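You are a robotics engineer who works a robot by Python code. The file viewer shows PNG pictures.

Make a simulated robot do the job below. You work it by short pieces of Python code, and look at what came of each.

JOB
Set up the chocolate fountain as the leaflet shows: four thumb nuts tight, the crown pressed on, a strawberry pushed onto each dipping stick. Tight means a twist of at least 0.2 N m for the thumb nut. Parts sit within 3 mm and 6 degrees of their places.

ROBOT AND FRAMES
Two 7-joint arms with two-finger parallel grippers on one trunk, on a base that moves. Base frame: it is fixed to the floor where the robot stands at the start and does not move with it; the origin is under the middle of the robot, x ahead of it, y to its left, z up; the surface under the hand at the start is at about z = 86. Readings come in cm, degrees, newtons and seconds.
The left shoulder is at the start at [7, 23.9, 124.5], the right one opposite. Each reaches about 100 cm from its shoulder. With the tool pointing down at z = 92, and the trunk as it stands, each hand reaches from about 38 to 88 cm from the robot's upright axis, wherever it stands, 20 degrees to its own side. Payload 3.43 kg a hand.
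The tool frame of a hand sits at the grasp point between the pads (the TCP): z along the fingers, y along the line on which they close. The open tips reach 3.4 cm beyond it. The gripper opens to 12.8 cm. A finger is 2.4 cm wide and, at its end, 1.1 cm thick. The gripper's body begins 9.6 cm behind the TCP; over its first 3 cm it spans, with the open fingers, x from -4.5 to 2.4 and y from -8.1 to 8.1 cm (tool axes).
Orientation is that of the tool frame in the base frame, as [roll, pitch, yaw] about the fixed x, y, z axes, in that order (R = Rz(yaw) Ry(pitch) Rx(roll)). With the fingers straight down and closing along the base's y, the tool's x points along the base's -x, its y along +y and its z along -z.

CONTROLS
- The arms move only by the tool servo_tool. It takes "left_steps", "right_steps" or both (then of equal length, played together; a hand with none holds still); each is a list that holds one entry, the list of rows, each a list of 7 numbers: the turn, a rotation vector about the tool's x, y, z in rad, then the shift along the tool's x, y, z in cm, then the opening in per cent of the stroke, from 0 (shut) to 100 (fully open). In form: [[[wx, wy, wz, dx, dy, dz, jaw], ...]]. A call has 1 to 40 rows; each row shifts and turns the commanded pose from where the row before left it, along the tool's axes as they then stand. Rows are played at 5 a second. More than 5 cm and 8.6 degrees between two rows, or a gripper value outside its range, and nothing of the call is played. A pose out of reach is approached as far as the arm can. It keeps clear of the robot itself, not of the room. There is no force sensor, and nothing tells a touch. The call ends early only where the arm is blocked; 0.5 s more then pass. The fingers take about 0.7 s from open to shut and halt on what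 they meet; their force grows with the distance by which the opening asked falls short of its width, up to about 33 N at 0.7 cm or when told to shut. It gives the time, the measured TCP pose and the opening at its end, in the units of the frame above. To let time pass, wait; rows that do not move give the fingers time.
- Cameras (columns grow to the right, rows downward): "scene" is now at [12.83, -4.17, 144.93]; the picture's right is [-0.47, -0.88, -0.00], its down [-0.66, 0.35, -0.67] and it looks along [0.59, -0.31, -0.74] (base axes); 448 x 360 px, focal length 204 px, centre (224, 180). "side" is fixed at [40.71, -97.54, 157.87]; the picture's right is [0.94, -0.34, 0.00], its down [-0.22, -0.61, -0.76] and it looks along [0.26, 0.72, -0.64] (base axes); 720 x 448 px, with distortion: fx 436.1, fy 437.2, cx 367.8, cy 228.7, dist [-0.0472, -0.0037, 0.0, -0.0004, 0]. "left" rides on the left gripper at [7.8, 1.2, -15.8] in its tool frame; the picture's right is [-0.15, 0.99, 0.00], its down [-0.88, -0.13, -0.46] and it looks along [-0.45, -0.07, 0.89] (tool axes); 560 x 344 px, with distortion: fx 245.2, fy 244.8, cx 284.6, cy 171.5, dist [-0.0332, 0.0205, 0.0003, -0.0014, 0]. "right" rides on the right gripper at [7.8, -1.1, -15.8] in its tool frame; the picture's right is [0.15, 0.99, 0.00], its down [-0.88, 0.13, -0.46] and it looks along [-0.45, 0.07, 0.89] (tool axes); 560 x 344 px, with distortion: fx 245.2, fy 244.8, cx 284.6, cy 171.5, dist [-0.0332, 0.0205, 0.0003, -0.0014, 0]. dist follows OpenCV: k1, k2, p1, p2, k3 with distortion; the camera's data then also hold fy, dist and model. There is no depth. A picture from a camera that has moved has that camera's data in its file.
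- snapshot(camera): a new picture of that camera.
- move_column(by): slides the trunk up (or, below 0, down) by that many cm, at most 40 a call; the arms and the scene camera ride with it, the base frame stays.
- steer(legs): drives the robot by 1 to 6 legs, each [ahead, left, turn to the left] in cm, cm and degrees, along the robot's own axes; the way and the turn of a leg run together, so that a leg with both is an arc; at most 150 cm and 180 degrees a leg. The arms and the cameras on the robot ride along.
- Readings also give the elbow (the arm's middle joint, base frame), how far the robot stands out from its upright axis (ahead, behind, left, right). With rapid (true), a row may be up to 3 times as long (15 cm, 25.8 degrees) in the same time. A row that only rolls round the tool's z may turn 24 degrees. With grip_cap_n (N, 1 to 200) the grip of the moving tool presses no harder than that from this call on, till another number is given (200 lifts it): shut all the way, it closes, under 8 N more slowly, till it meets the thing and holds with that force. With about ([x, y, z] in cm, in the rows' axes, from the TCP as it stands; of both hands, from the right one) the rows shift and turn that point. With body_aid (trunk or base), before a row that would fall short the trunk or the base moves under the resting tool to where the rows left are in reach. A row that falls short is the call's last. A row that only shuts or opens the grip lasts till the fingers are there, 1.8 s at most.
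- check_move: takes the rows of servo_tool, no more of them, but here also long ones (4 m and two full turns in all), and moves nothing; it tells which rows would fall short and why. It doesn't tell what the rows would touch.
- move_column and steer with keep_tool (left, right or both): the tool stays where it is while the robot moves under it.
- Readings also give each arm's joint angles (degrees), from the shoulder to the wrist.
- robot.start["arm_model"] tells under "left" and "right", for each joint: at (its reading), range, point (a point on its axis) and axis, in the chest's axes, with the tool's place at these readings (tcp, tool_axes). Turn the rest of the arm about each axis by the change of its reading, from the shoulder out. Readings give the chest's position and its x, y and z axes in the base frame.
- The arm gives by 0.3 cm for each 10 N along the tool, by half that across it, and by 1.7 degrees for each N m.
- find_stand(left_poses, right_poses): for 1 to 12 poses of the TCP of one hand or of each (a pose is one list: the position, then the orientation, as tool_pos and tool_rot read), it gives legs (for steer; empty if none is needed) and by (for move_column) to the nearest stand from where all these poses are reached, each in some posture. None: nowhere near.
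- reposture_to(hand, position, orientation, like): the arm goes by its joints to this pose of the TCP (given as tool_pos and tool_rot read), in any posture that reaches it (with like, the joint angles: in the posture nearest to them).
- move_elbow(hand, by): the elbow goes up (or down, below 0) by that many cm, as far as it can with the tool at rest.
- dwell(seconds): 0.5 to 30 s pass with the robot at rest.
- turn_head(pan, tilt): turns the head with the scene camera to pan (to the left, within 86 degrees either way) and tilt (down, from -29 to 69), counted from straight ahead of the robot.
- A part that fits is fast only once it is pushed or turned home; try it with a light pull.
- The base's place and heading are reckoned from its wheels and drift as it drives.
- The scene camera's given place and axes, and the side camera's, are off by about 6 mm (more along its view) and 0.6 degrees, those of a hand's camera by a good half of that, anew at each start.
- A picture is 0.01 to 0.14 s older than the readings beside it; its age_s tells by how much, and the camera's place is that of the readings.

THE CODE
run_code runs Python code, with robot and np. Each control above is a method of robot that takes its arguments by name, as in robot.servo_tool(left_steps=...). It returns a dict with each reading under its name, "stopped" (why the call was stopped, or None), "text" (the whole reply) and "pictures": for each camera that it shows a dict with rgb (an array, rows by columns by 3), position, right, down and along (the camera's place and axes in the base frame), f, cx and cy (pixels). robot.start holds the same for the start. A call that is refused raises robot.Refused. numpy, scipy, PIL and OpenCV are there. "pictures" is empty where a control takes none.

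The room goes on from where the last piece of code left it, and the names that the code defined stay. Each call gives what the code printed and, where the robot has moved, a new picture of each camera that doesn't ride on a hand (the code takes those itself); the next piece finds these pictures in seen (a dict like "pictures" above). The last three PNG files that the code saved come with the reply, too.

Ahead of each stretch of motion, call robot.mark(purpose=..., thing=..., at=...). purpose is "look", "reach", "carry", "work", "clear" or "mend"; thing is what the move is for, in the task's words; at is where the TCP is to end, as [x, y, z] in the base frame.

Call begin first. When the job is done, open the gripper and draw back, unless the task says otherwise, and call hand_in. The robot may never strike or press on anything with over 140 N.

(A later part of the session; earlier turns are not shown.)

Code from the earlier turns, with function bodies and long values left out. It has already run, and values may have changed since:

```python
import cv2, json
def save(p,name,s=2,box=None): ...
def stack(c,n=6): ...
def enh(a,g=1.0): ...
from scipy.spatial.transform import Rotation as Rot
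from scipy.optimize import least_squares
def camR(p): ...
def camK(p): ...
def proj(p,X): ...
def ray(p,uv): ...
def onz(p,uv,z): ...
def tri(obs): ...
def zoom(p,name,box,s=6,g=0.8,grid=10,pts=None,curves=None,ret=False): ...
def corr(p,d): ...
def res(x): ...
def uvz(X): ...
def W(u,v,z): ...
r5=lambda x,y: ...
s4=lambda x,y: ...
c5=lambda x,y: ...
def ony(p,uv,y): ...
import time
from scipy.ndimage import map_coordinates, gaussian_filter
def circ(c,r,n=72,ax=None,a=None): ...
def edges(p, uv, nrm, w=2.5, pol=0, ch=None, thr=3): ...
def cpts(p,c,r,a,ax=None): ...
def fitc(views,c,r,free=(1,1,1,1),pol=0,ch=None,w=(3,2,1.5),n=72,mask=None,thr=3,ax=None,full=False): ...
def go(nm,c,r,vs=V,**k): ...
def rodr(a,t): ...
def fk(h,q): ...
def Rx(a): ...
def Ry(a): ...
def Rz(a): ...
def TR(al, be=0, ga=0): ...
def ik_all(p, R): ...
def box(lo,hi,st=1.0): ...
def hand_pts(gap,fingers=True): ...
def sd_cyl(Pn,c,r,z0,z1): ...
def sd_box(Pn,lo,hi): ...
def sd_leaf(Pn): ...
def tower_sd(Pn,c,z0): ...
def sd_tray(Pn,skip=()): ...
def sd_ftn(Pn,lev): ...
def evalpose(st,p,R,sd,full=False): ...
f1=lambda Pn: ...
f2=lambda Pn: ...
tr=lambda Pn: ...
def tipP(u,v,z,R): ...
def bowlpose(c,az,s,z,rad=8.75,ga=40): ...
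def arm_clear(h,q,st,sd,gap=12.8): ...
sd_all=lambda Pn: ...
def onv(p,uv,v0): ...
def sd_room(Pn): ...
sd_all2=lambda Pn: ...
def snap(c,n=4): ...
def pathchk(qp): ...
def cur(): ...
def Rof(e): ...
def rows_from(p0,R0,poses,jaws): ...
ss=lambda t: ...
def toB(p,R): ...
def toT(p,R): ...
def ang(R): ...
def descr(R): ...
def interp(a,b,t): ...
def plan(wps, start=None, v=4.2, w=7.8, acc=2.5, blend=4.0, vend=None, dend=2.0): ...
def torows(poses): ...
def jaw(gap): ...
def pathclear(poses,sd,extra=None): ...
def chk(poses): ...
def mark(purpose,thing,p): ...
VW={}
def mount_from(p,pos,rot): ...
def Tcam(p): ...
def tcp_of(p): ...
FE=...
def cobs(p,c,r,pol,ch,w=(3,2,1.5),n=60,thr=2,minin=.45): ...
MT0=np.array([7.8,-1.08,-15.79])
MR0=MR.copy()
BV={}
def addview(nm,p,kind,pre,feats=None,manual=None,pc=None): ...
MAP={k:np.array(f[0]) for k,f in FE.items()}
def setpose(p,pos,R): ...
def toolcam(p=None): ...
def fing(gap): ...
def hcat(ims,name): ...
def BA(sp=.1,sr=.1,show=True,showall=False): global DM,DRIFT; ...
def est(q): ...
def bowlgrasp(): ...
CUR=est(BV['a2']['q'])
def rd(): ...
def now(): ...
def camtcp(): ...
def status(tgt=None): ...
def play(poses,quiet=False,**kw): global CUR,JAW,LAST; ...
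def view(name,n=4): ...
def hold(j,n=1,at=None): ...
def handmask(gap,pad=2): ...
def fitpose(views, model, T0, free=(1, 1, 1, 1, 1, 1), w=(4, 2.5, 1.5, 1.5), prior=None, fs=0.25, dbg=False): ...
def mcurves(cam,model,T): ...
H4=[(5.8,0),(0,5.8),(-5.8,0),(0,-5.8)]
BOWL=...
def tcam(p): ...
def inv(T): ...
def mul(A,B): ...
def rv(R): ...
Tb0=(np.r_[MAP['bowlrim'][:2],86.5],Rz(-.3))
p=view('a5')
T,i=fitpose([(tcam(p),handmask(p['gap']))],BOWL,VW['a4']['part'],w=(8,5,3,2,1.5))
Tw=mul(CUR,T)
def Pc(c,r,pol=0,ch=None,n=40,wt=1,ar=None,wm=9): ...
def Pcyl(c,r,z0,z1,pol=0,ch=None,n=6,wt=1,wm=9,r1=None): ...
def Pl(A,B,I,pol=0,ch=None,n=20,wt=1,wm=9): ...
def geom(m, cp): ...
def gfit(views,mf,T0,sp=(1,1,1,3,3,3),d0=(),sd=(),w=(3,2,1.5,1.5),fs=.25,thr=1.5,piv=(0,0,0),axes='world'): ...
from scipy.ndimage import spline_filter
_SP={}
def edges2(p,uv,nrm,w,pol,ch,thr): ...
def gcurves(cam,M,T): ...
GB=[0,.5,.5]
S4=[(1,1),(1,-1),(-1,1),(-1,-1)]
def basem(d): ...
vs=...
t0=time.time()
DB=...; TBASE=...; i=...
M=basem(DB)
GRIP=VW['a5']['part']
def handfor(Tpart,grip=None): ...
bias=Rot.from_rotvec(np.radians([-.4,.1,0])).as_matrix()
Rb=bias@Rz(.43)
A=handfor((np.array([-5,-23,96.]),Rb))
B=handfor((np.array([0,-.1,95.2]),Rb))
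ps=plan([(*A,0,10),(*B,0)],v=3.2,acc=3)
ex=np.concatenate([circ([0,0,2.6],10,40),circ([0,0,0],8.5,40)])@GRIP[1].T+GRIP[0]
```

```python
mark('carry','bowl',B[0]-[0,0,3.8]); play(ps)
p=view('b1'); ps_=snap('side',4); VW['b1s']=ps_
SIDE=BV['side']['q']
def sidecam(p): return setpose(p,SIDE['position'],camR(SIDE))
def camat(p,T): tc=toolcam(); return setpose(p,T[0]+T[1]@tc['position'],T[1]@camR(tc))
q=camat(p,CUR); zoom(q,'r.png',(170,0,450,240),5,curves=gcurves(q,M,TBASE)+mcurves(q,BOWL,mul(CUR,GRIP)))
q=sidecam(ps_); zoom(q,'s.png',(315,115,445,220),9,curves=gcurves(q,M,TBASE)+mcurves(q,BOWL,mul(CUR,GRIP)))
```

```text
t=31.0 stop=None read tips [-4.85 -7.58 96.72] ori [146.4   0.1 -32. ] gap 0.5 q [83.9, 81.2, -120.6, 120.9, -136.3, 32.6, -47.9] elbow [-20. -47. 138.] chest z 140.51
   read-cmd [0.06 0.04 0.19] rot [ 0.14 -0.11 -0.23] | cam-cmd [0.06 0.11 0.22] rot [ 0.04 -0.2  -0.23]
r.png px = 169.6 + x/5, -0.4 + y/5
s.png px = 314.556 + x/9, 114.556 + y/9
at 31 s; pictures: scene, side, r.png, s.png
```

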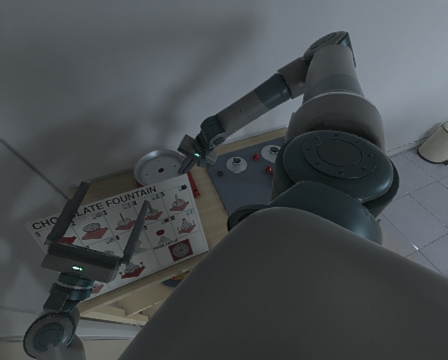

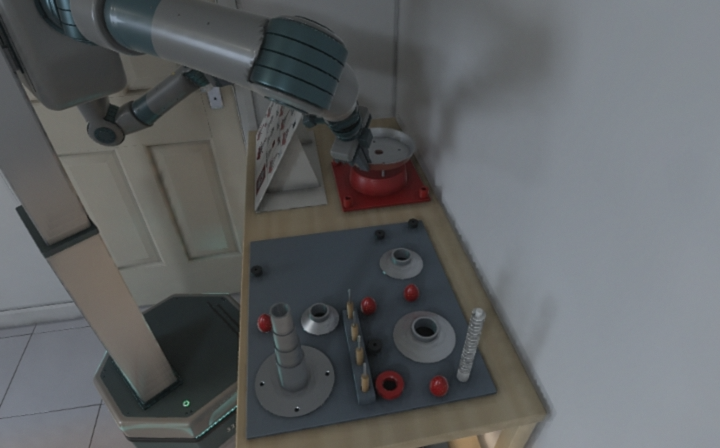

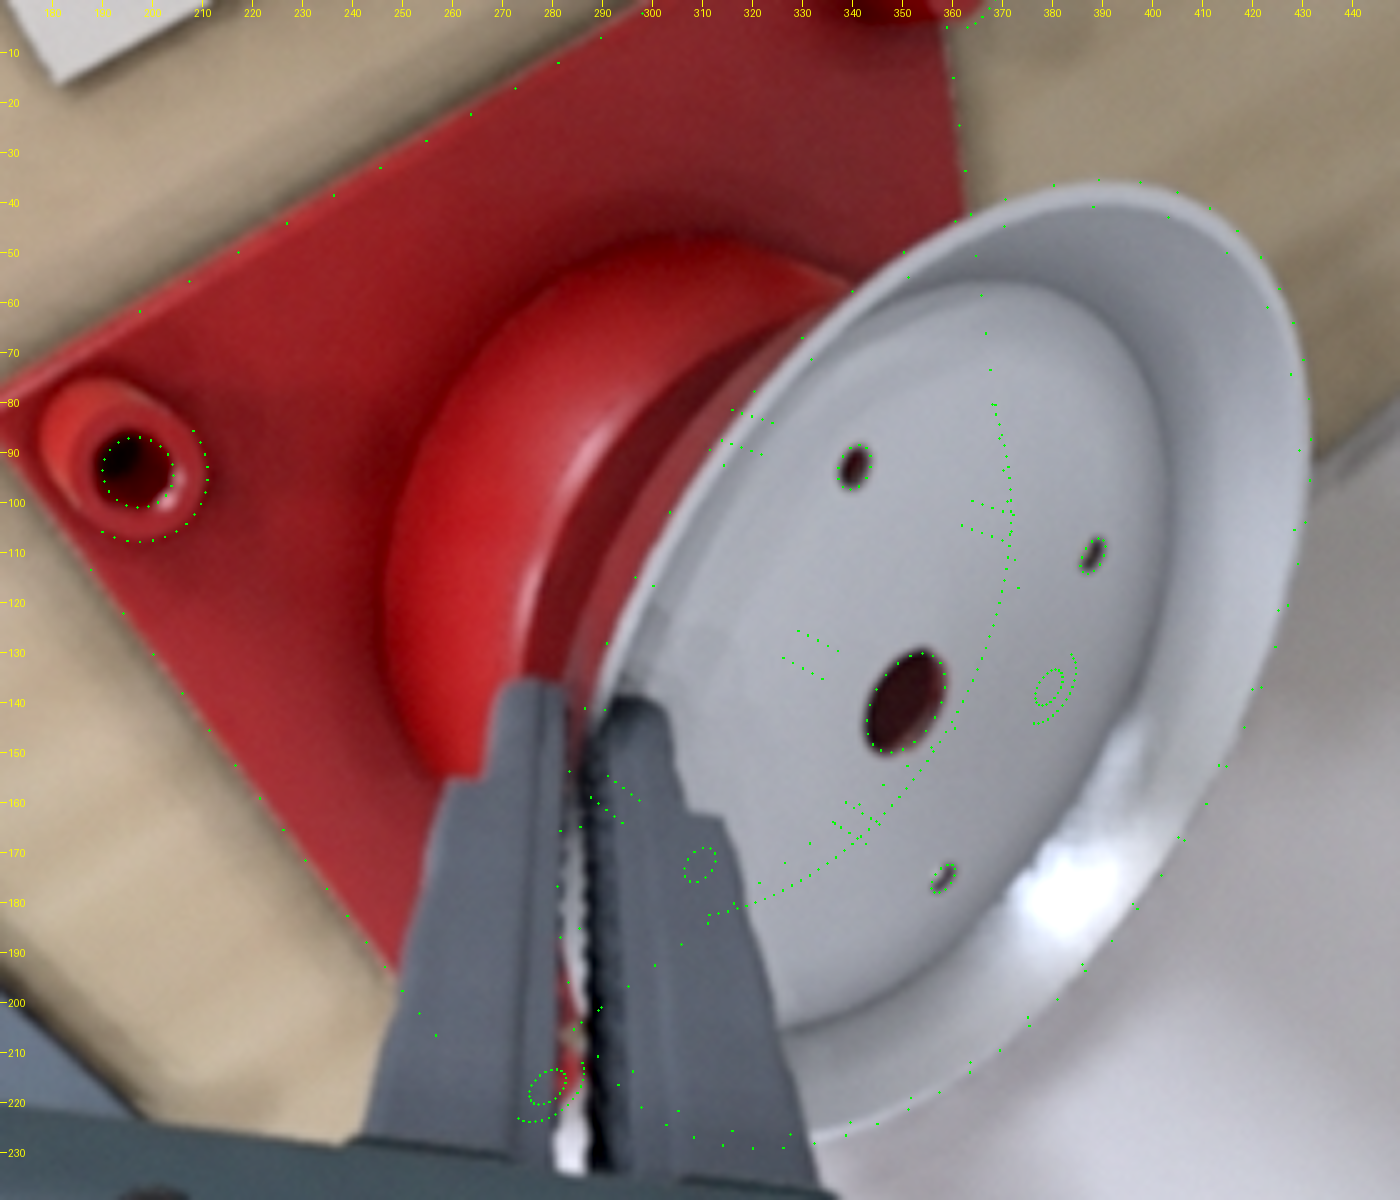

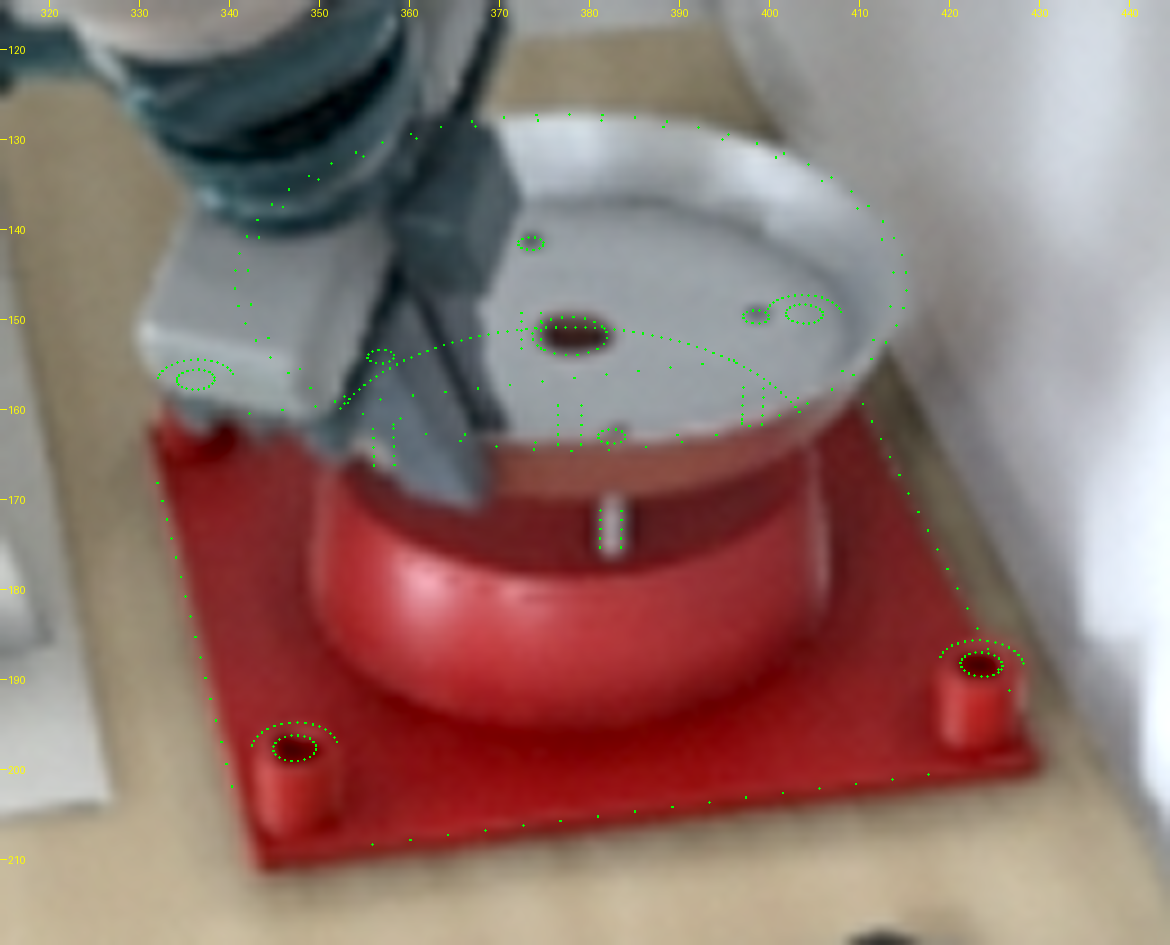

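```python
def avgT(Ts,w=None): return np.average([t[0] for t in Ts],0,w),Rot.from_matrix([t[1] for t in Ts]).mean(w).as_matrix()
def prior(p):
    R=camR(p)@MR0.T; return avgT([p['tcp'],toT(p['position']-R@MT0,R)])
def hull_mask(cam,pts,pad=3,m=None):
    Hh,Wd=cam['rgb'].shape[:2]; a=np.zeros((Hh,Wd),np.uint8); cv2.fillConvexPoly(a,cv2.convexHull(np.clip(proj(cam,pts),-2000,2000).round().astype(np.int32)),1); a=cv2.dilate(a,np.ones((2*pad+1,)*2,np.uint8))>0
    return a if m is None else a|m
def locate(p,Mw,Tw=(np.zeros(3),np.eye(3)),mask=None,sp=.1,sr=.1,w=(3,2,1.5),T0=None,fs=.25):
    # hand pose from known scene features
    T0=T0 or prior(p); q=camat(p,T0); mk=handmask(p['gap'])
    if mask is not None: mk=mk|mask
    T,_,i=gfit([(q,mk)],lambda d:Mw,Tw,sp=(sp,sp,sp,sr,sr,sr),w=w,piv=Tw[1].T@(T0[0]-Tw[0]),fs=fs)
    Th=mul(mul(Tw,inv(T)),T0); return Th,i
def bowlm(d):
    zr,ro,ri,zf,rc,rh=d
    return [Pc((0,0,zr),ro,0,None,70,1,('far',115)),Pc((0,0,zr),ri,-1,None,30,.6,('near',50),wm=1.5),Pc((0,0,zf),rc,-1,None,30,.6)]+[Pc((a,b,zf),rh,-1,None,12,.6,wm=1.5) for a,b in H4]
vs=[(BV[v]['q'],handmask(BV[v]['raw'].get('gap',12.8)) if BV[v]['kind']=='right' else None) for v in ('side','left','a1','a2')]
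Tb,DBW,i=gfit(vs,bowlm,(np.r_[MAP['bowlrim'][:2],86.5],Rz(-.3)),sp=(.2,.2,0,0,0,1),d0=(2.62,10.02,9.64,.42,1.13,.4),sd=(.1,)*6,w=(2,1.5)); print(Tb[0],rv(Tb[1]),DBW,i)
MBW=bowlm(DBW)
p=VW['b1']; T0=prior(p); q=camat(p,T0); Tbw=mul(T0,GRIP)
bm=hull_mask(q,np.concatenate([circ([0,0,2.6],10,40),circ([0,0,0],8.6,40)])@Tbw[1].T+Tbw[0])
MB2=[m for m in basem(DB) if not(m[0]=='c' and m[2]>5)]
Th,i=locate(p,MB2,TBASE,bm); print('hand-prior',Th[0]-T0[0],rv(Th[1]@T0[1].T),'hand-cmd',Th[0]-CUR[0],i)
q=camat(p,Th); sq=sidecam(VW['b1s']); sm=hull_mask(sq,hand_pts(.5)@Th[1].T+Th[0],1)
for nm,vv in (('hand',[(q,handmask(.5))]),('both',[(q,handmask(.5)),(sq,sm)])):
    T,_,i=gfit(vv,lambda d:MBW,mul(Th,GRIP),sp=(.3,.3,.3,1,1,1),w=(2,1.5)); print(nm,T[0],rv(T[1]),i)
print('base',TBASE[0],rv(TBASE[1]))
```

```text
[-19.82 -30.16  86.5 ] [ 0.    0.   -0.17] [ 2.59 10.03  9.65  0.39  1.21  0.34] {'n': 630, 'inl': 546, 'med': 0.13, 'sd': [0.005, 0.005, 0.0, 0.0, 0.0, 0.099, 0.009, 0.006, 0.009, 0.01, 0.008, 0.007]}
hand-prior [ 0.01 -0.09 -0.07] [-0.03 -0.01 -0.02] hand-cmd [ 0.07 -0.02  0.13] {'n': 62, 'inl': 37, 'med': 0.28, 'sd': [0.026, 0.022, 0.053, 0.088, 0.097, 0.074]}
hand [ 0.04 -0.21 95.39] [-0.83  0.45  0.13] {'n': 138, 'inl': 95, 'med': 0.31, 'sd': [0.022, 0.028, 0.023, 0.094, 0.084, 0.206]}
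both [ 0.02 -0.24 95.41] [-0.87  0.54  0.24] {'n': 233, 'inl': 151, 'med': 0.27, 'sd': [0.019, 0.025, 0.019, 0.078, 0.075, 0.194]}
base [ 0.02 -0.11  0.  ] [0.   0.   0.43]
at 31 s; pictures: none, as the robot has not moved
```

```python
for k in ('a3','a4'):
    T0=prior(VW[k]); Tq,_,i=gfit([(camat(VW[k],T0),handmask(VW[k]['gap']))],lambda d:MBW,Tb,sp=(.3,.3,.3,1,1,1),w=(3,2,1.5)); print(k,Tq[0]-Tb[0],rv(Tq[1]),i)
CUR=Th; Tcur=(T[0],Rot.from_rotvec(np.radians([-.55,.38,.25])).as_matrix()); GRIP=mul(inv(Th),Tcur)
B=handfor((np.array([.02,-.11,94.0]),Rz(.43))); play(plan([(*B,0)],v=.7,w=1))
def bowlcheck(nm):
    p=view(nm); ps_=snap('side',4); T0=prior(p); q=camat(p,T0); Tbw=mul(T0,GRIP)
    bm=hull_mask(q,np.concatenate([circ([0,0,2.6],10,40),circ([0,0,0],8.6,40)])@Tbw[1].T+Tbw[0])
    Th,i=locate(p,MB2,TBASE,bm); print('hand-prior',Th[0]-T0[0],'hand-cmd',Th[0]-CUR[0],rv(Th[1]@CUR[1].T),i)
    q=camat(p,Th); sq=sidecam(ps_); sm=hull_mask(sq,hand_pts(.5)@Th[1].T+Th[0],1)
    T,_,i=gfit([(q,handmask(.5)),(sq,sm)],lambda d:MBW,mul(Th,GRIP),sp=(.3,.3,.3,1,1,1),w=(3,2,1.5)); print('bowl',T[0],rv(T[1]),i)
    tips=np.array([(a,b,93.7) for a,b in H4]+[(0,0,94.2)])@TBASE[1].T+TBASE[0]
    zoom(q,'r.png',(280,60,420,200),8,pts=proj(q,tips)); zoom(sq,'s.png',(335,120,430,200),10,pts=proj(sq,tips))
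    return Th,T
Th,T=bowlcheck('b2')
```

```text
a3 [-0.03  0.13  0.03] [-0.25  0.1  -0.32] {'n': 142, 'inl': 117, 'med': 0.15, 'sd': [0.016, 0.02, 0.018, 0.081, 0.065, 0.18]}
a4 [0.19 0.2  0.07] [-0.38 -0.06 -0.29] {'n': 137, 'inl': 112, 'med': 0.13, 'sd': [0.016, 0.022, 0.017, 0.079, 0.073, 0.199]}
t=32.5 stop=None read tips [-4.86 -7.37 95.4 ] ori [146.9  -0.1 -32.4] gap 0.5 q [81.4, 80.2, -120.5, 119.4, -139.4, 30.2, -45.8] elbow [-20. -46. 137.] chest z 140.51
   read-cmd [-0.    0.16  0.26] rot [-0.03  0.37  0.34] | cam-cmd [-0.01  0.19  0.12] rot [-0.07  0.31  0.36]
hand-prior [-0.01 -0.15 -0.1 ] hand-cmd [-0.02  0.03  0.08] [-0.05  0.33  0.34] {'n': 62, 'inl': 36, 'med': 0.3, 'sd': [0.025, 0.02, 0.053, 0.087, 0.098, 0.071]}
bowl [-0.03 -0.   93.98] [-0.09  0.55  0.56] {'n': 233, 'inl': 149, 'med': 0.28, 'sd': [0.019, 0.026, 0.022, 0.089, 0.074, 0.18]}
r.png px = 279.562 + x/8, 59.5625 + y/8
s.png px = 334.55 + x/10, 119.55 + y/10
at 32 s; pictures: scene, side, r.png, s.png
```

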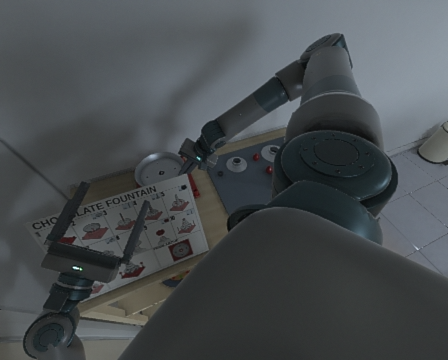

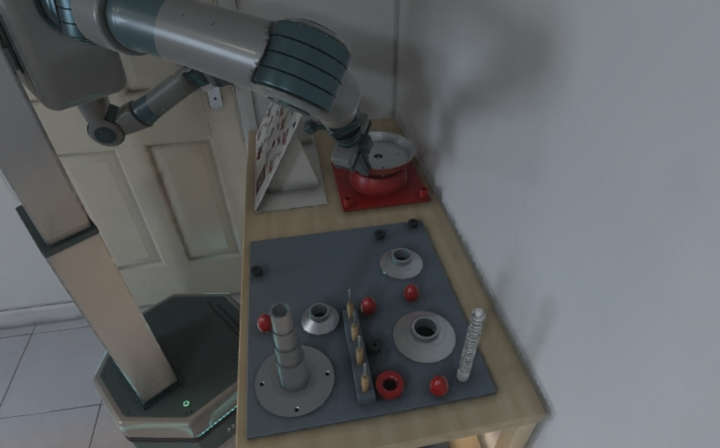

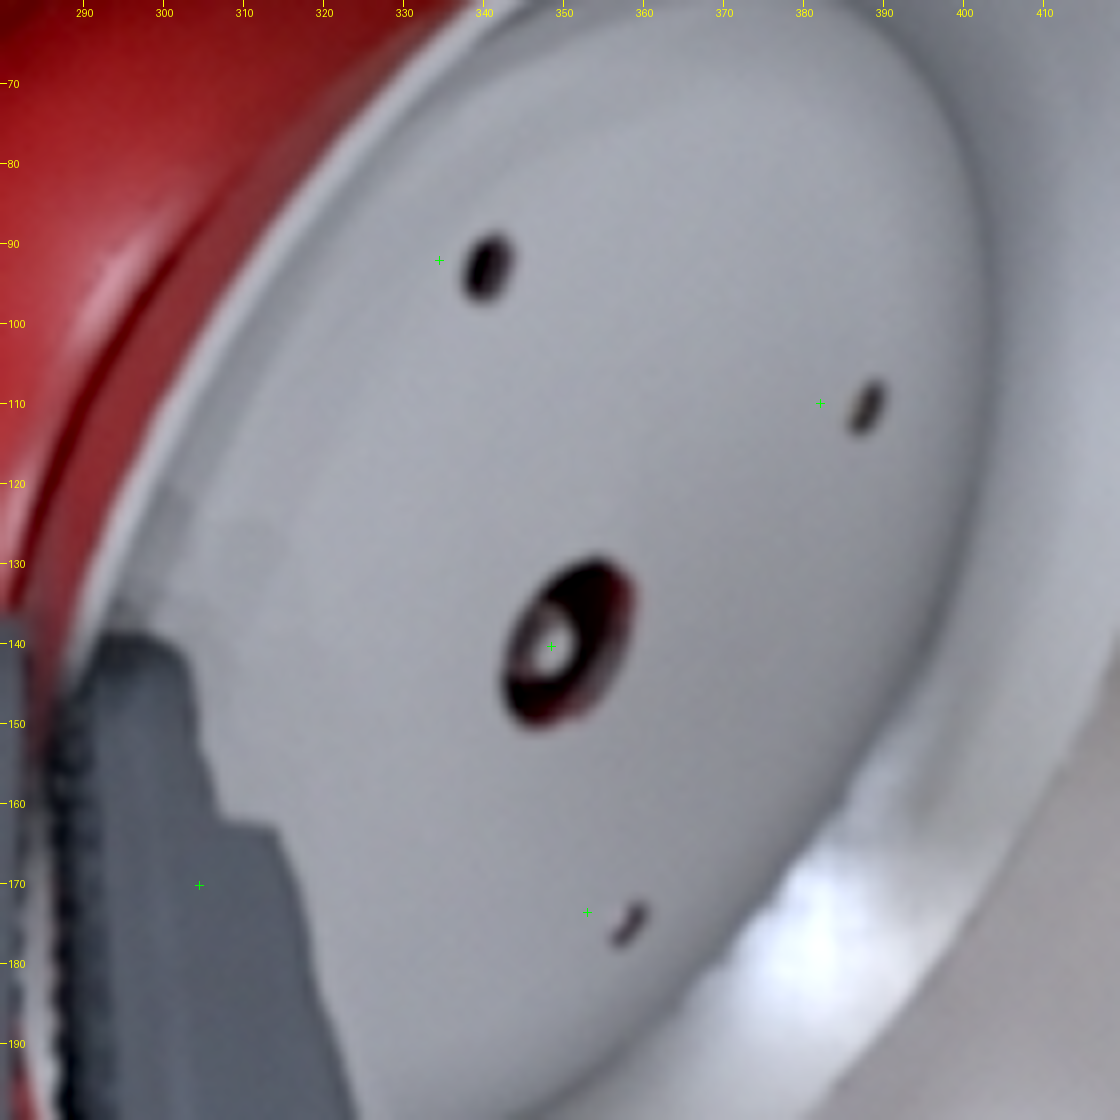

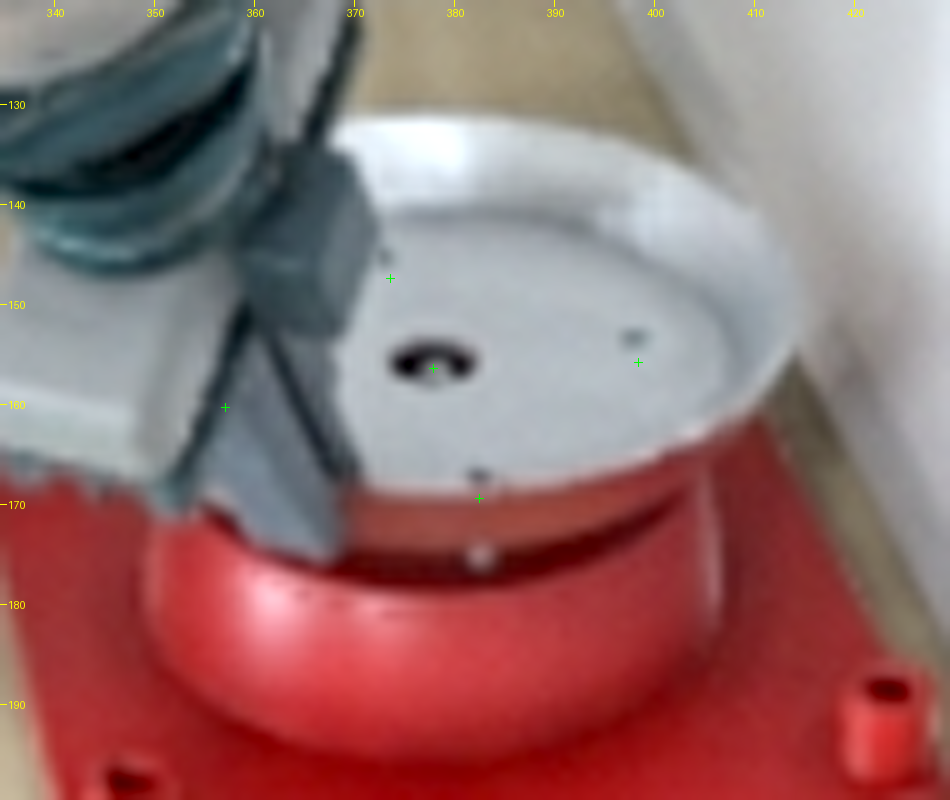

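```python
CUR=Th; Tcur=(T[0],Rot.from_rotvec(np.radians([0,.35,.56])).as_matrix()); GRIP=mul(inv(Th),Tcur)
A=handfor((np.array([.02,-.09,93.85]),Rz(.43))); B=handfor((np.array([.02,-.09,92.9]),Rz(.43)))
play([(*A,0)]+plan([(*B,0)],start=(*A,0),v=.35,w=1))
Th,T=bowlcheck('b3')
```

```text
t=34.2 stop=None read tips [-4.85 -7.48 94.16] ori [146.5   0.4 -32.8] gap 0.5 q [78.7, 79.5, -119.6, 118.8, -144.1, 29.6, -41.9] elbow [-20. -46. 137.] chest z 140.51
   read-cmd [-0.02  0.1   0.04] rot [ 0.09 -0.25 -0.27] | cam-cmd [0.06 0.07 0.01] rot [-0.03 -0.26 -0.2 ]
hand-prior [-0.03 -0.14 -0.08] hand-cmd [-0.01 -0.05 -0.06] [ 0.02 -0.26 -0.24] {'n': 59, 'inl': 33, 'med': 0.29, 'sd': [0.024, 0.019, 0.053, 0.088, 0.098, 0.077]}
bowl [ 0.05 -0.19 92.89] [-0.15 -0.05  1.09] {'n': 229, 'inl': 157, 'med': 0.26, 'sd': [0.021, 0.03, 0.024, 0.089, 0.077, 0.224]}
r.png px = 279.562 + x/8, 59.5625 + y/8
s.png px = 334.55 + x/10, 119.55 + y/10
at 34 s; pictures: scene, side, r.png, s.png
```

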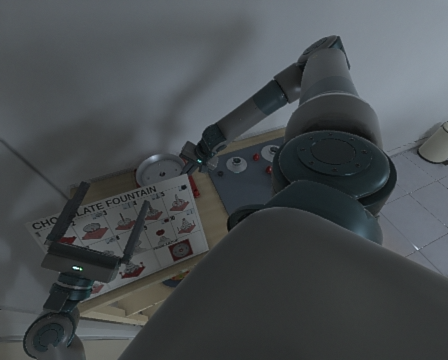

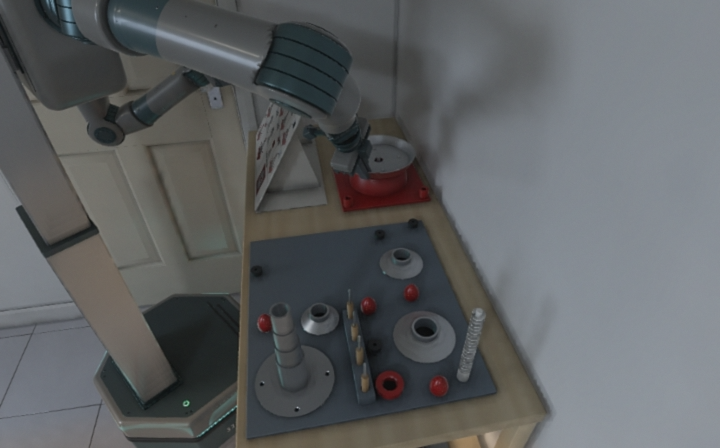

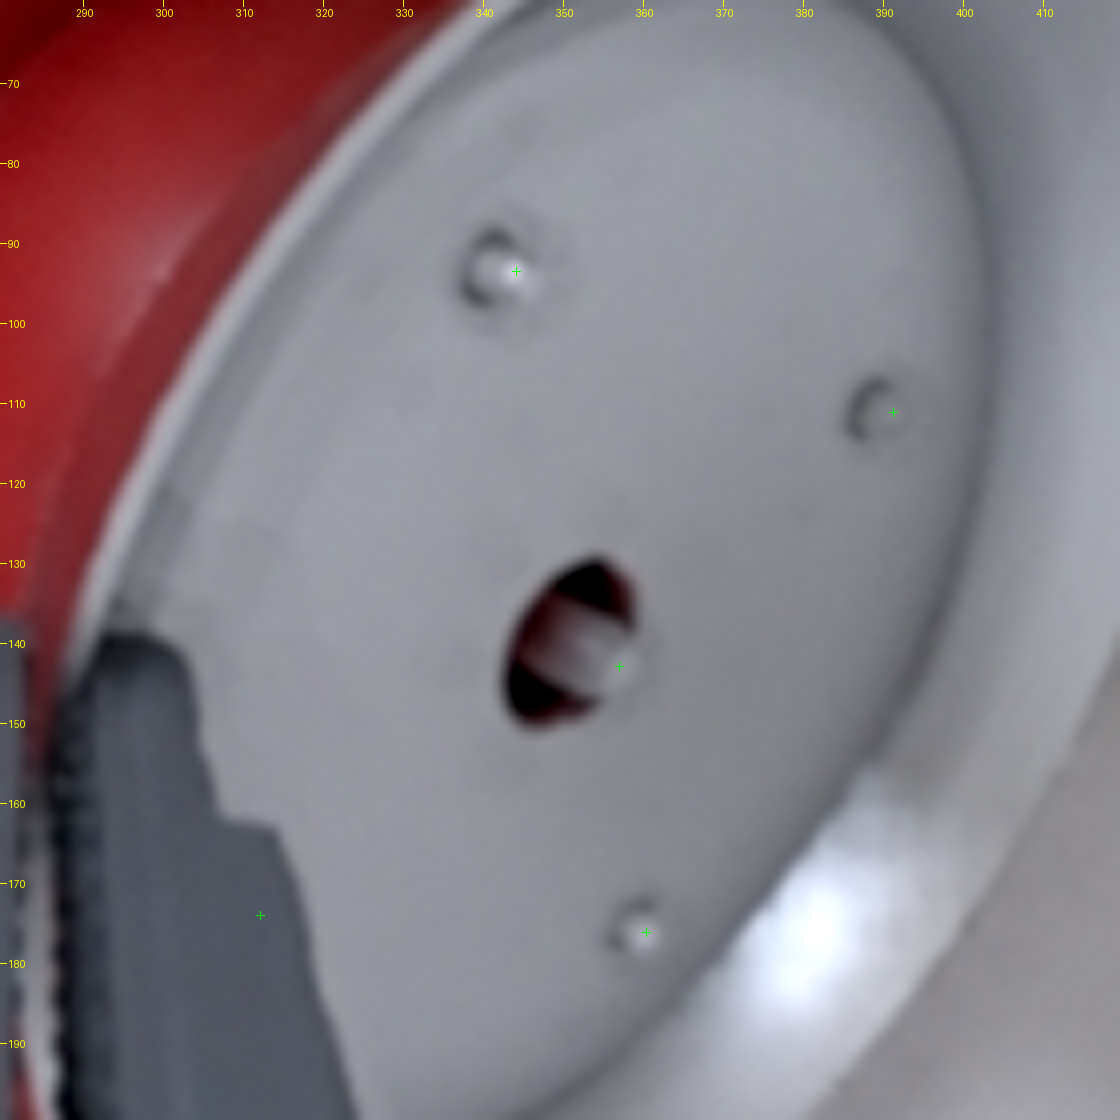

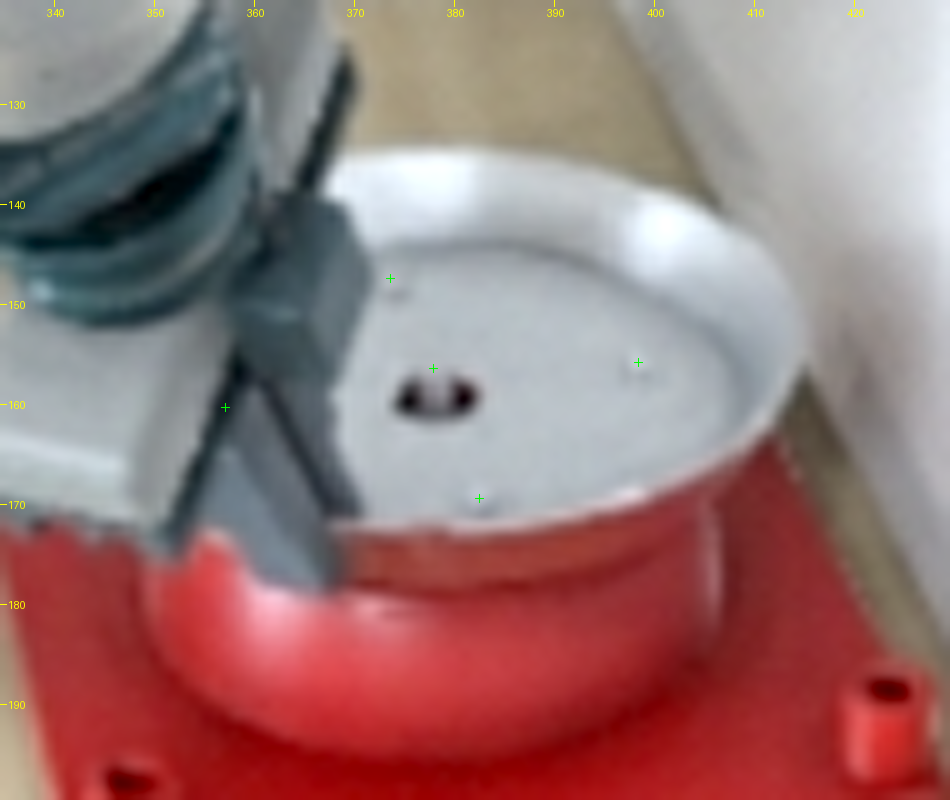

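```python
dz=91.5-T[0][2]; B=(CUR[0]+[0,0,dz],CUR[1]); play(plan([(*B,0)],v=.5,w=1))
Th,T=bowlcheck('b4')
```

```text
t=35.5 stop=None read tips [-4.75 -7.32 92.86] ori [146.6   0.3 -33.2] gap 0.5 q [76.3, 78.5, -119.0, 117.3, -147.0, 28.1, -39.4] elbow [-20. -46. 136.] chest z 140.39
   read-cmd [0.07 0.25 0.11] rot [ 0.48 -0.38 -0.17] | cam-cmd [0.02 0.11 0.31] rot [ 0.5  -0.46 -0.24]
hand-prior [-0.03 -0.16 -0.11] hand-cmd [0.02 0.02 0.1 ] [ 0.49 -0.43 -0.2 ] {'n': 54, 'inl': 32, 'med': 0.3, 'sd': [0.023, 0.016, 0.05, 0.086, 0.098, 0.073]}
bowl [ 0.08 -0.09 91.78] [ 0.46 -0.19 -1.07] {'n': 210, 'inl': 147, 'med': 0.26, 'sd': [0.02, 0.029, 0.023, 0.093, 0.072, 0.261]}
r.png px = 279.562 + x/8, 59.5625 + y/8
s.png px = 334.55 + x/10, 119.55 + y/10
at 36 s; pictures: scene, side, r.png, s.png
```

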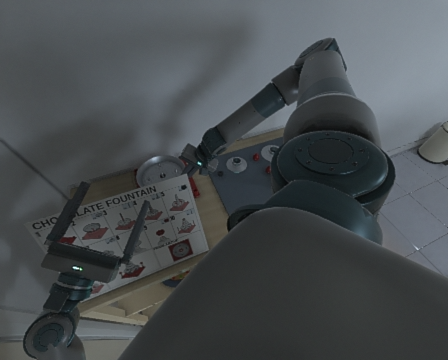

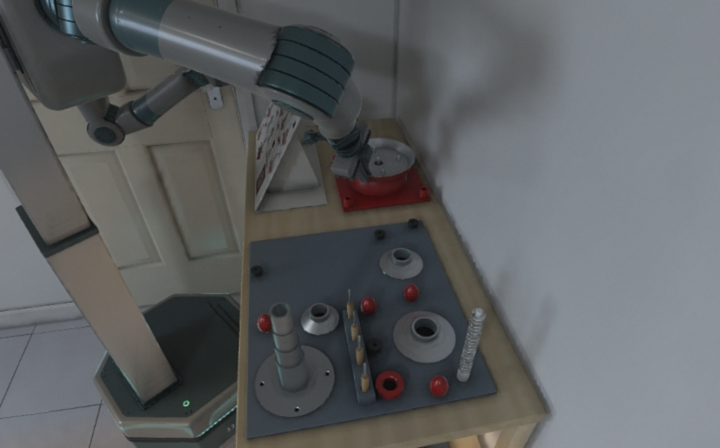

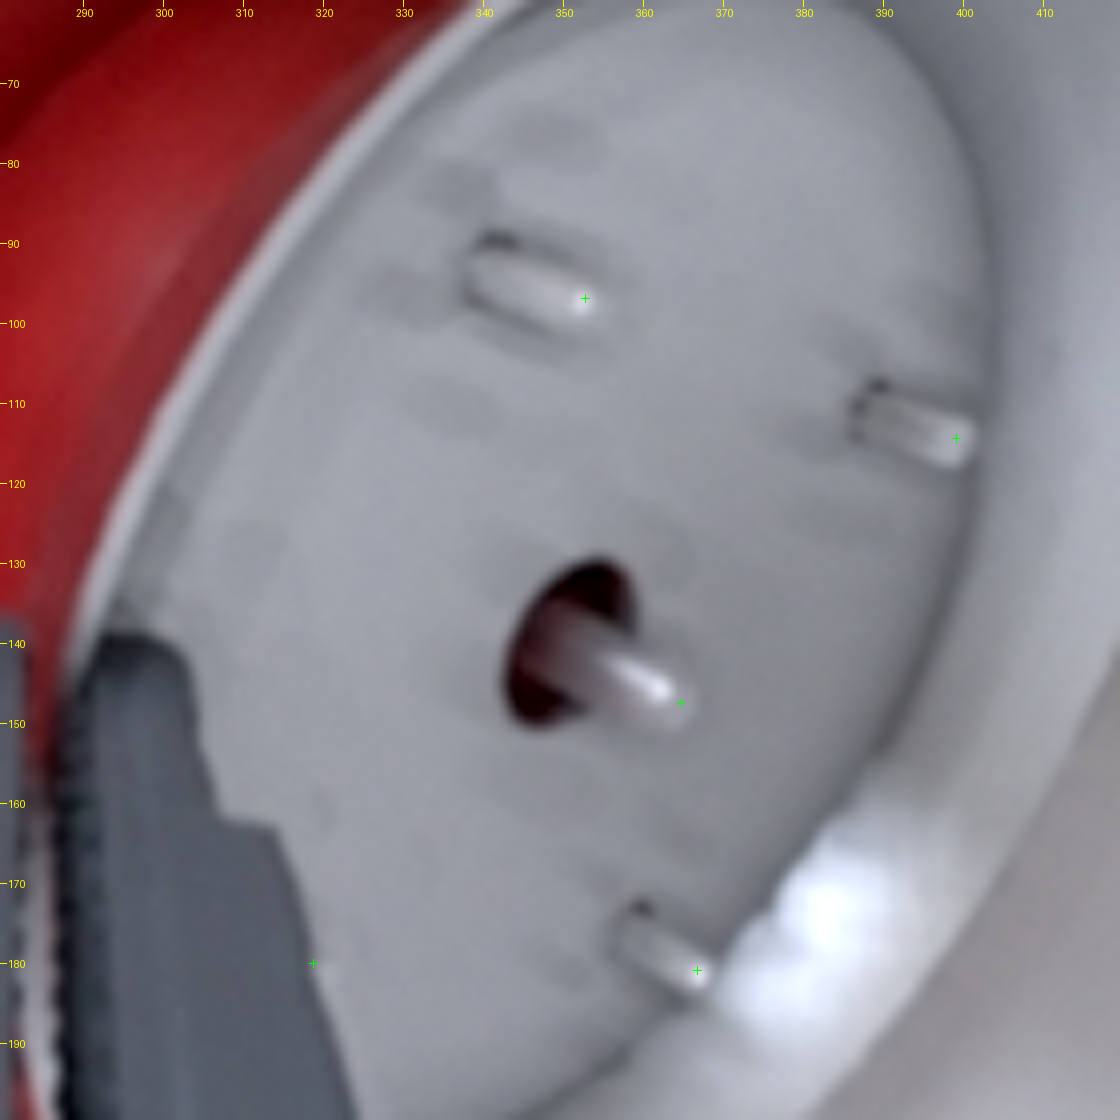

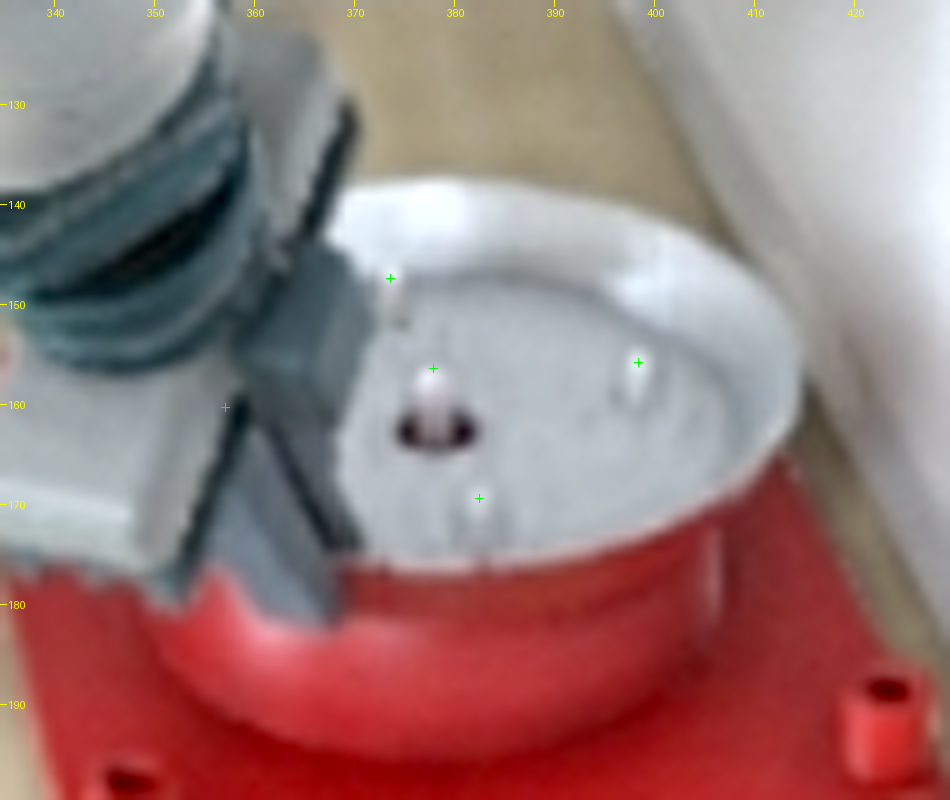

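```python
CUR=Th
def tipT(u,v,z,al,be=0,ga=0): R=TR(al,be,ga); return np.array([u,v,z])-3.4*R[:,2],R
def augm(d):
    r,=d
    return [Pcyl((0,0),r,.3,1.3,1,None,4),Pcyl((0,0),r,2,17,1,None,30,.7)]
vs=[(BV[v]['q'],None) for v in ('side','scene','left_b')]
TA,da,i=gfit(vs,augm,(np.array([2.3,-63.3,86.5]),np.eye(3)),sp=(.3,.3,0,0,0,0),d0=(1.1,),sd=(.2,)); print(TA[0],da,i)
q=BV['side']['q']; pts=np.array([[0,0,z] for z in (0,2,17,18,19)])+TA[0]
hcat([zoom(q,'',(445,295,500,390),10,ret=True,pts=proj(q,pts),g=1.3),zoom(BV['left_b']['q'],'',(0,110,90,190),8,ret=True,pts=proj(BV['left_b']['q'],pts),g=1.2)],'s.png')
A=(CUR[0]-4.0*CUR[1][:,2]+[.5,-.5,.5],CUR[1],jaw(1.5)); Bm=(np.array([-4,-30,113.]),TR(125,0,-12),jaw(4),12); Cc=(*tipT(*TA[0][:2],108.5,100),jaw(4.5))
ps=plan([(*A,2),Bm,Cc],start=(*CUR,jaw(1.5))); chk(ps); print(pathclear(ps,tr))
```

```text
[  2.32 -63.56  86.5 ] [1.05] {'n': 124, 'inl': 86, 'med': 0.21, 'sd': [0.014, 0.023, 0.0, 0.0, 0.0, 0.0, 0.008]}
17 rows: every row is in reach
[ 3.1  4.1  6.9 10.3 13.9 15.7 14.6 13.5 12.5 11.4 10.4  9.4  8.4  6.2  4.   3.6  3.6]
at 36 s; pictures: scene, side, s.png
```

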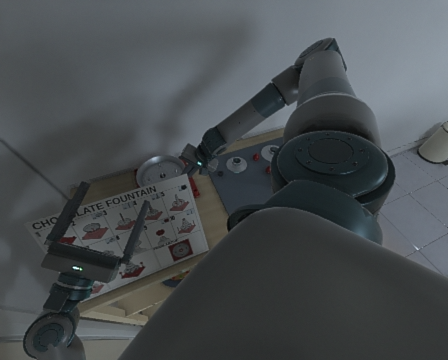

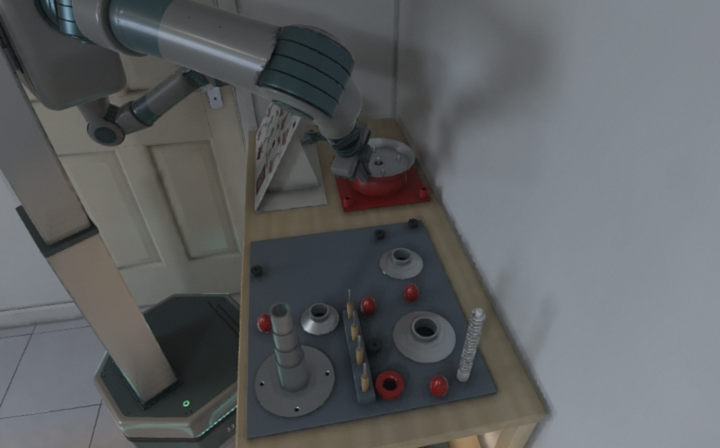

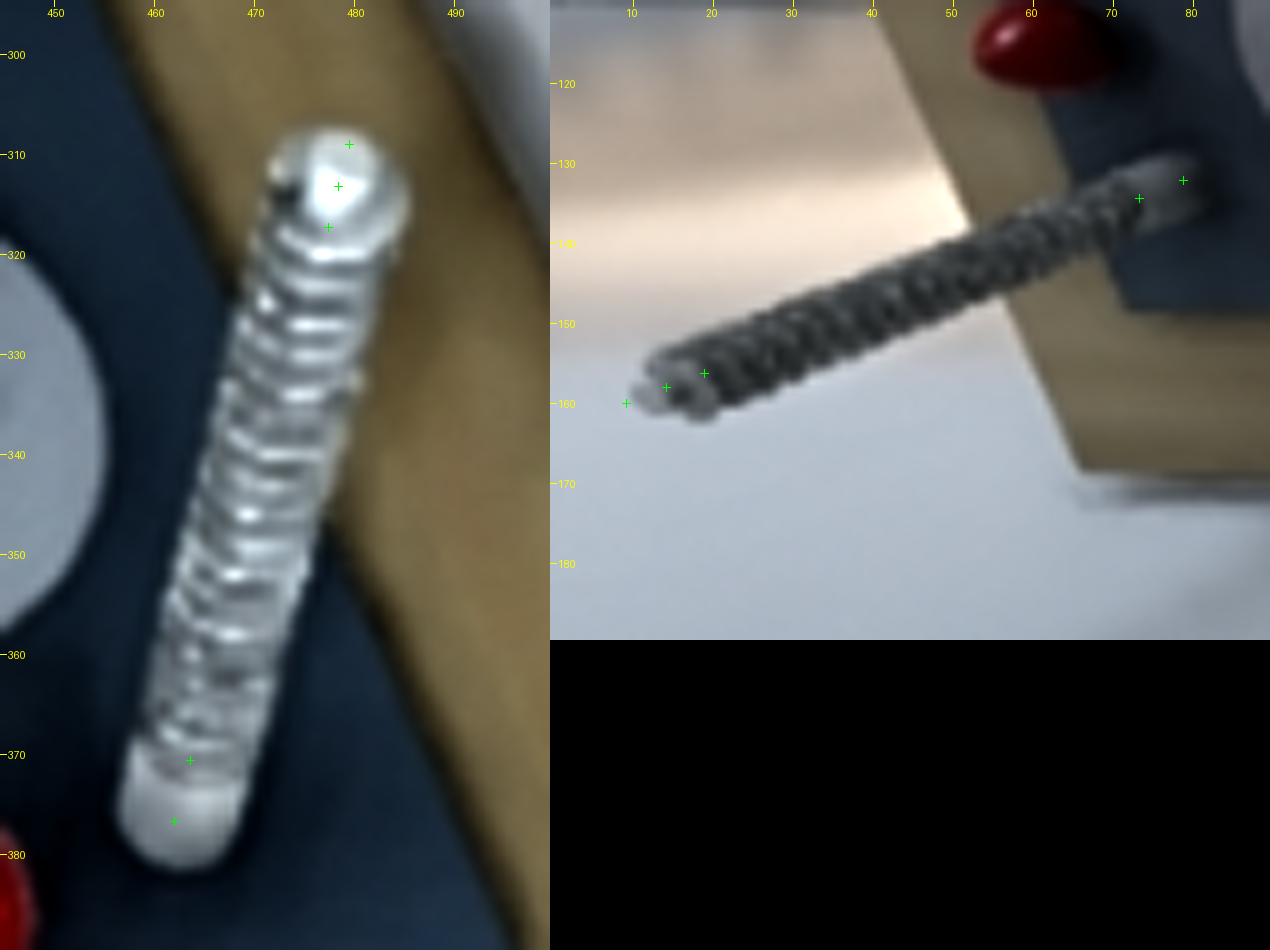

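```python
mark('clear','bowl',A[0]); play(hold(jaw(1.5),1),quiet=True)
mark('reach','auger',tipT(*TA[0][:2],100.5,100)[0]); play(ps)
p=view('c1'); q=camat(p,prior(p)); zoom(q,'r.png',(60,0,520,240),3,grid=20,curves=[proj(q,circ(f[0],f[1],40 if f[1]>1.5 else 8)) for k,f in FE.items() if k[0]!='b']+gcurves(q,augm(da),TA))
```

```text
t=40.7 stop=None read tips [  2.66 -63.47 108.79] ori [100.2   0.5   0.4] gap 4.51 q [91.0, 98.7, -99.1, 55.5, -86.1, 83.4, -108.6] elbow [-30. -55. 140.] chest z 140.45
   read-cmd [0.36 0.12 0.29] rot [-0.56  0.31  0.2 ] | cam-cmd [0.08 0.12 0.42] rot [-0.39  0.34  0.23]
r.png px = 59.6667 + x/3, -0.333333 + y/3
at 41 s; pictures: scene, side, r.png
```

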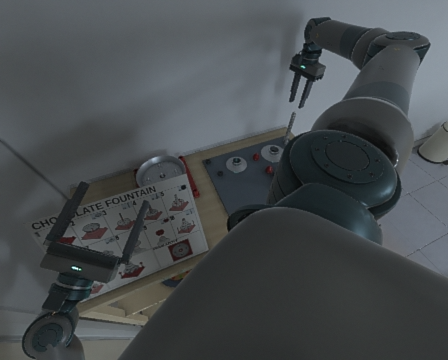

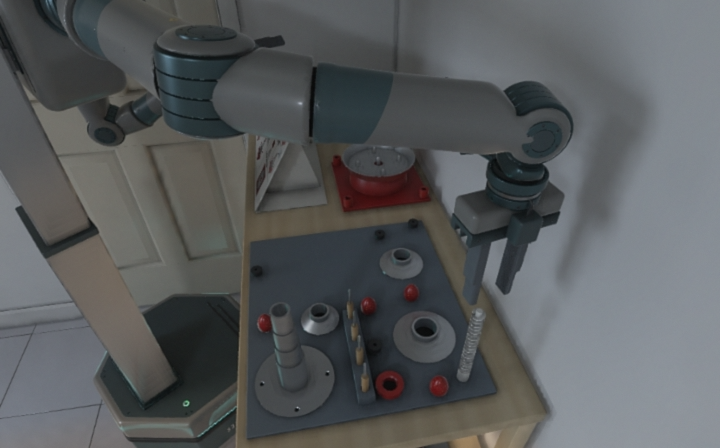

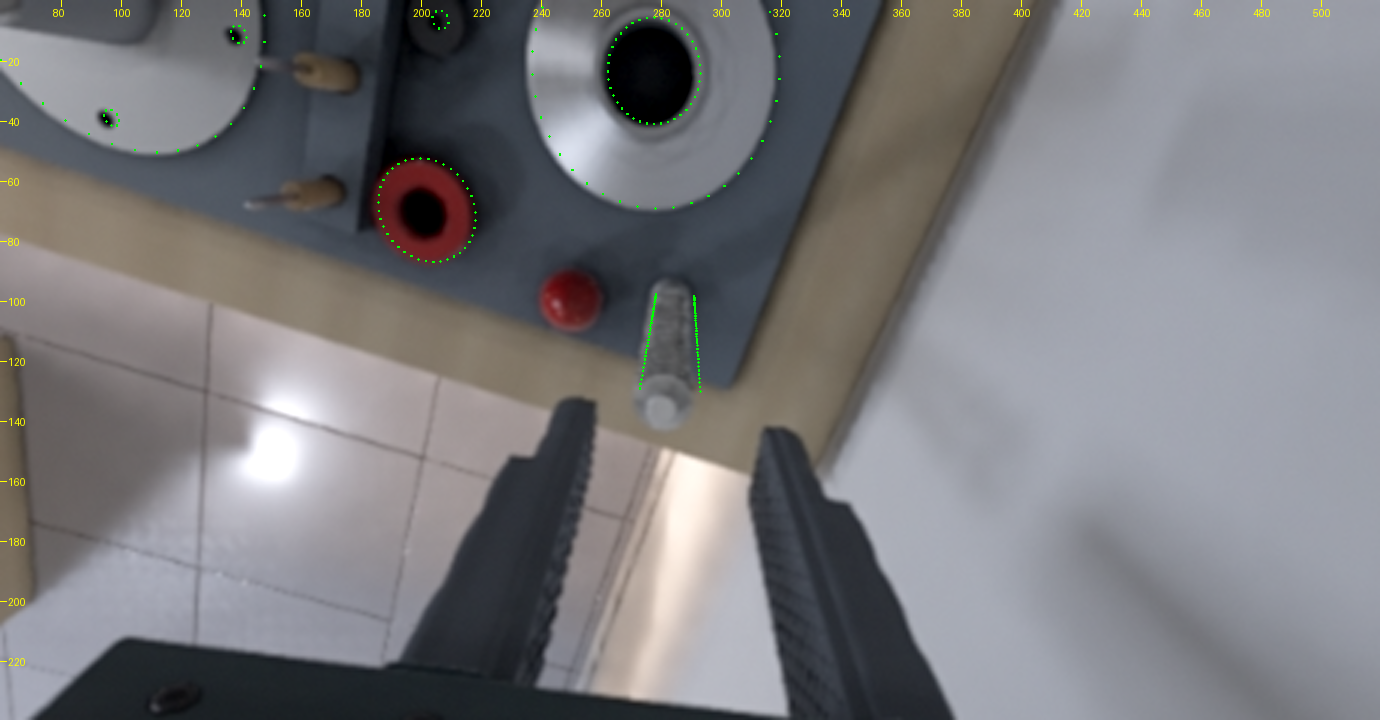

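```python
print(addview('c1',VW['c1'],'right',False,feats=['flange','tF','tR','tierLskirt','tierLin','crown','n4']))
print(addview('a3',VW['a3'],'right',False,feats=['bowlrim','bN','bF','bL','n2','n3','kNR']))
BA()
def augm(d):
    r,rs,h,rc,hf=d
    return [Pcyl((0,0),rs,.2,1.6,1,None,4),Pcyl((0,0),r,2.5,16.5,1,None,24,.6),Pc((0,0,0.03),rs,1,None,12,1,('near',70)),Pc((0,0,h),rc,1,None,20,.7,wm=1.5),Pc((0,0,hf),r,0,None,12,.5,('far',80))]
vs=[(BV[v]['q'],None) for v in ('side','c1','left_b')]
TA,da,i=gfit(vs,augm,(np.array([2.2,-63.5,86.5]),np.eye(3)),sp=(.3,.3,0,0,0,0),d0=(1.05,1.1,18.4,.5,17.5),sd=(.1,.1,.3,.1,.5)); print(TA[0],da,i)
q=BV['c1']['q']; zoom(q,'r.png',(250,80,320,160),12,curves=gcurves(q,augm(da),TA))
print(est(q)[0]-CUR[0],rv(est(q)[1]@CUR[1].T))
```

```text
['crown', 'tierLskirt']
['bowlrim', 'bN', 'bF', 'bL', 'n2', 'kNR']
right mount [-0.05 -0.02 -0.13] [-0.18  0.01 -0.29] sd [0.04 0.04 0.07] [0.09 0.09 0.09] drift [-0.   -0.12  0.11] finger res [[0.6, -0.2], [0.0, -0.4], [0.1, -0.2], [-0.1, 0.8], [-0.1, -0.3], [-1.1, 0.8]]
r1 16 med px 0.1 e [ 0.04 -0.04  0.06] [-0.03 -0.05 -0.06] [] | est-reading [ 0.05 -0.08 -0.18] [-0.08 -0.08  0.11]
a1 19 med px 0.1 e [-0.01  0.05 -0.01] [0.03 0.05 0.06] [] | est-reading [ 0.12 -0.06  0.  ] [ 0.07 -0.05  0.13]
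a2 9 med px 0.16 e [-0.11 -0.    0.03] [-0.06 -0.01 -0.04] [] | est-reading [-0.14 -0.14  0.1 ] [-0.19 -0.11  0.14]
c1 2 med px 0.03 e [ 0.14  0.04 -0.02] [ 0.03 -0.1  -0.01] [] | est-reading [-0.11  0.05  0.11] [ 0.2  -0.07  0.02]
a3 6 med px 0.08 e [-0.05 -0.04  0.04] [ 0.02 -0.03 -0.  ] [] | est-reading [ 0.05 -0.2  -0.04] [-0.13  0.07  0.07]
[  2.14 -63.55  86.5 ] [ 1.04  1.05 18.61  0.53 17.98] {'n': 224, 'inl': 171, 'med': 0.25, 'sd': [0.007, 0.012, 0.0, 0.0, 0.0, 0.0, 0.008, 0.01, 0.03, 0.014, 0.053]}
r.png px = 249.542 + x/12, 79.5417 + y/12
[0.24 0.17 0.4 ] [-0.36  0.24  0.22]
at 41 s; pictures: r.png
```

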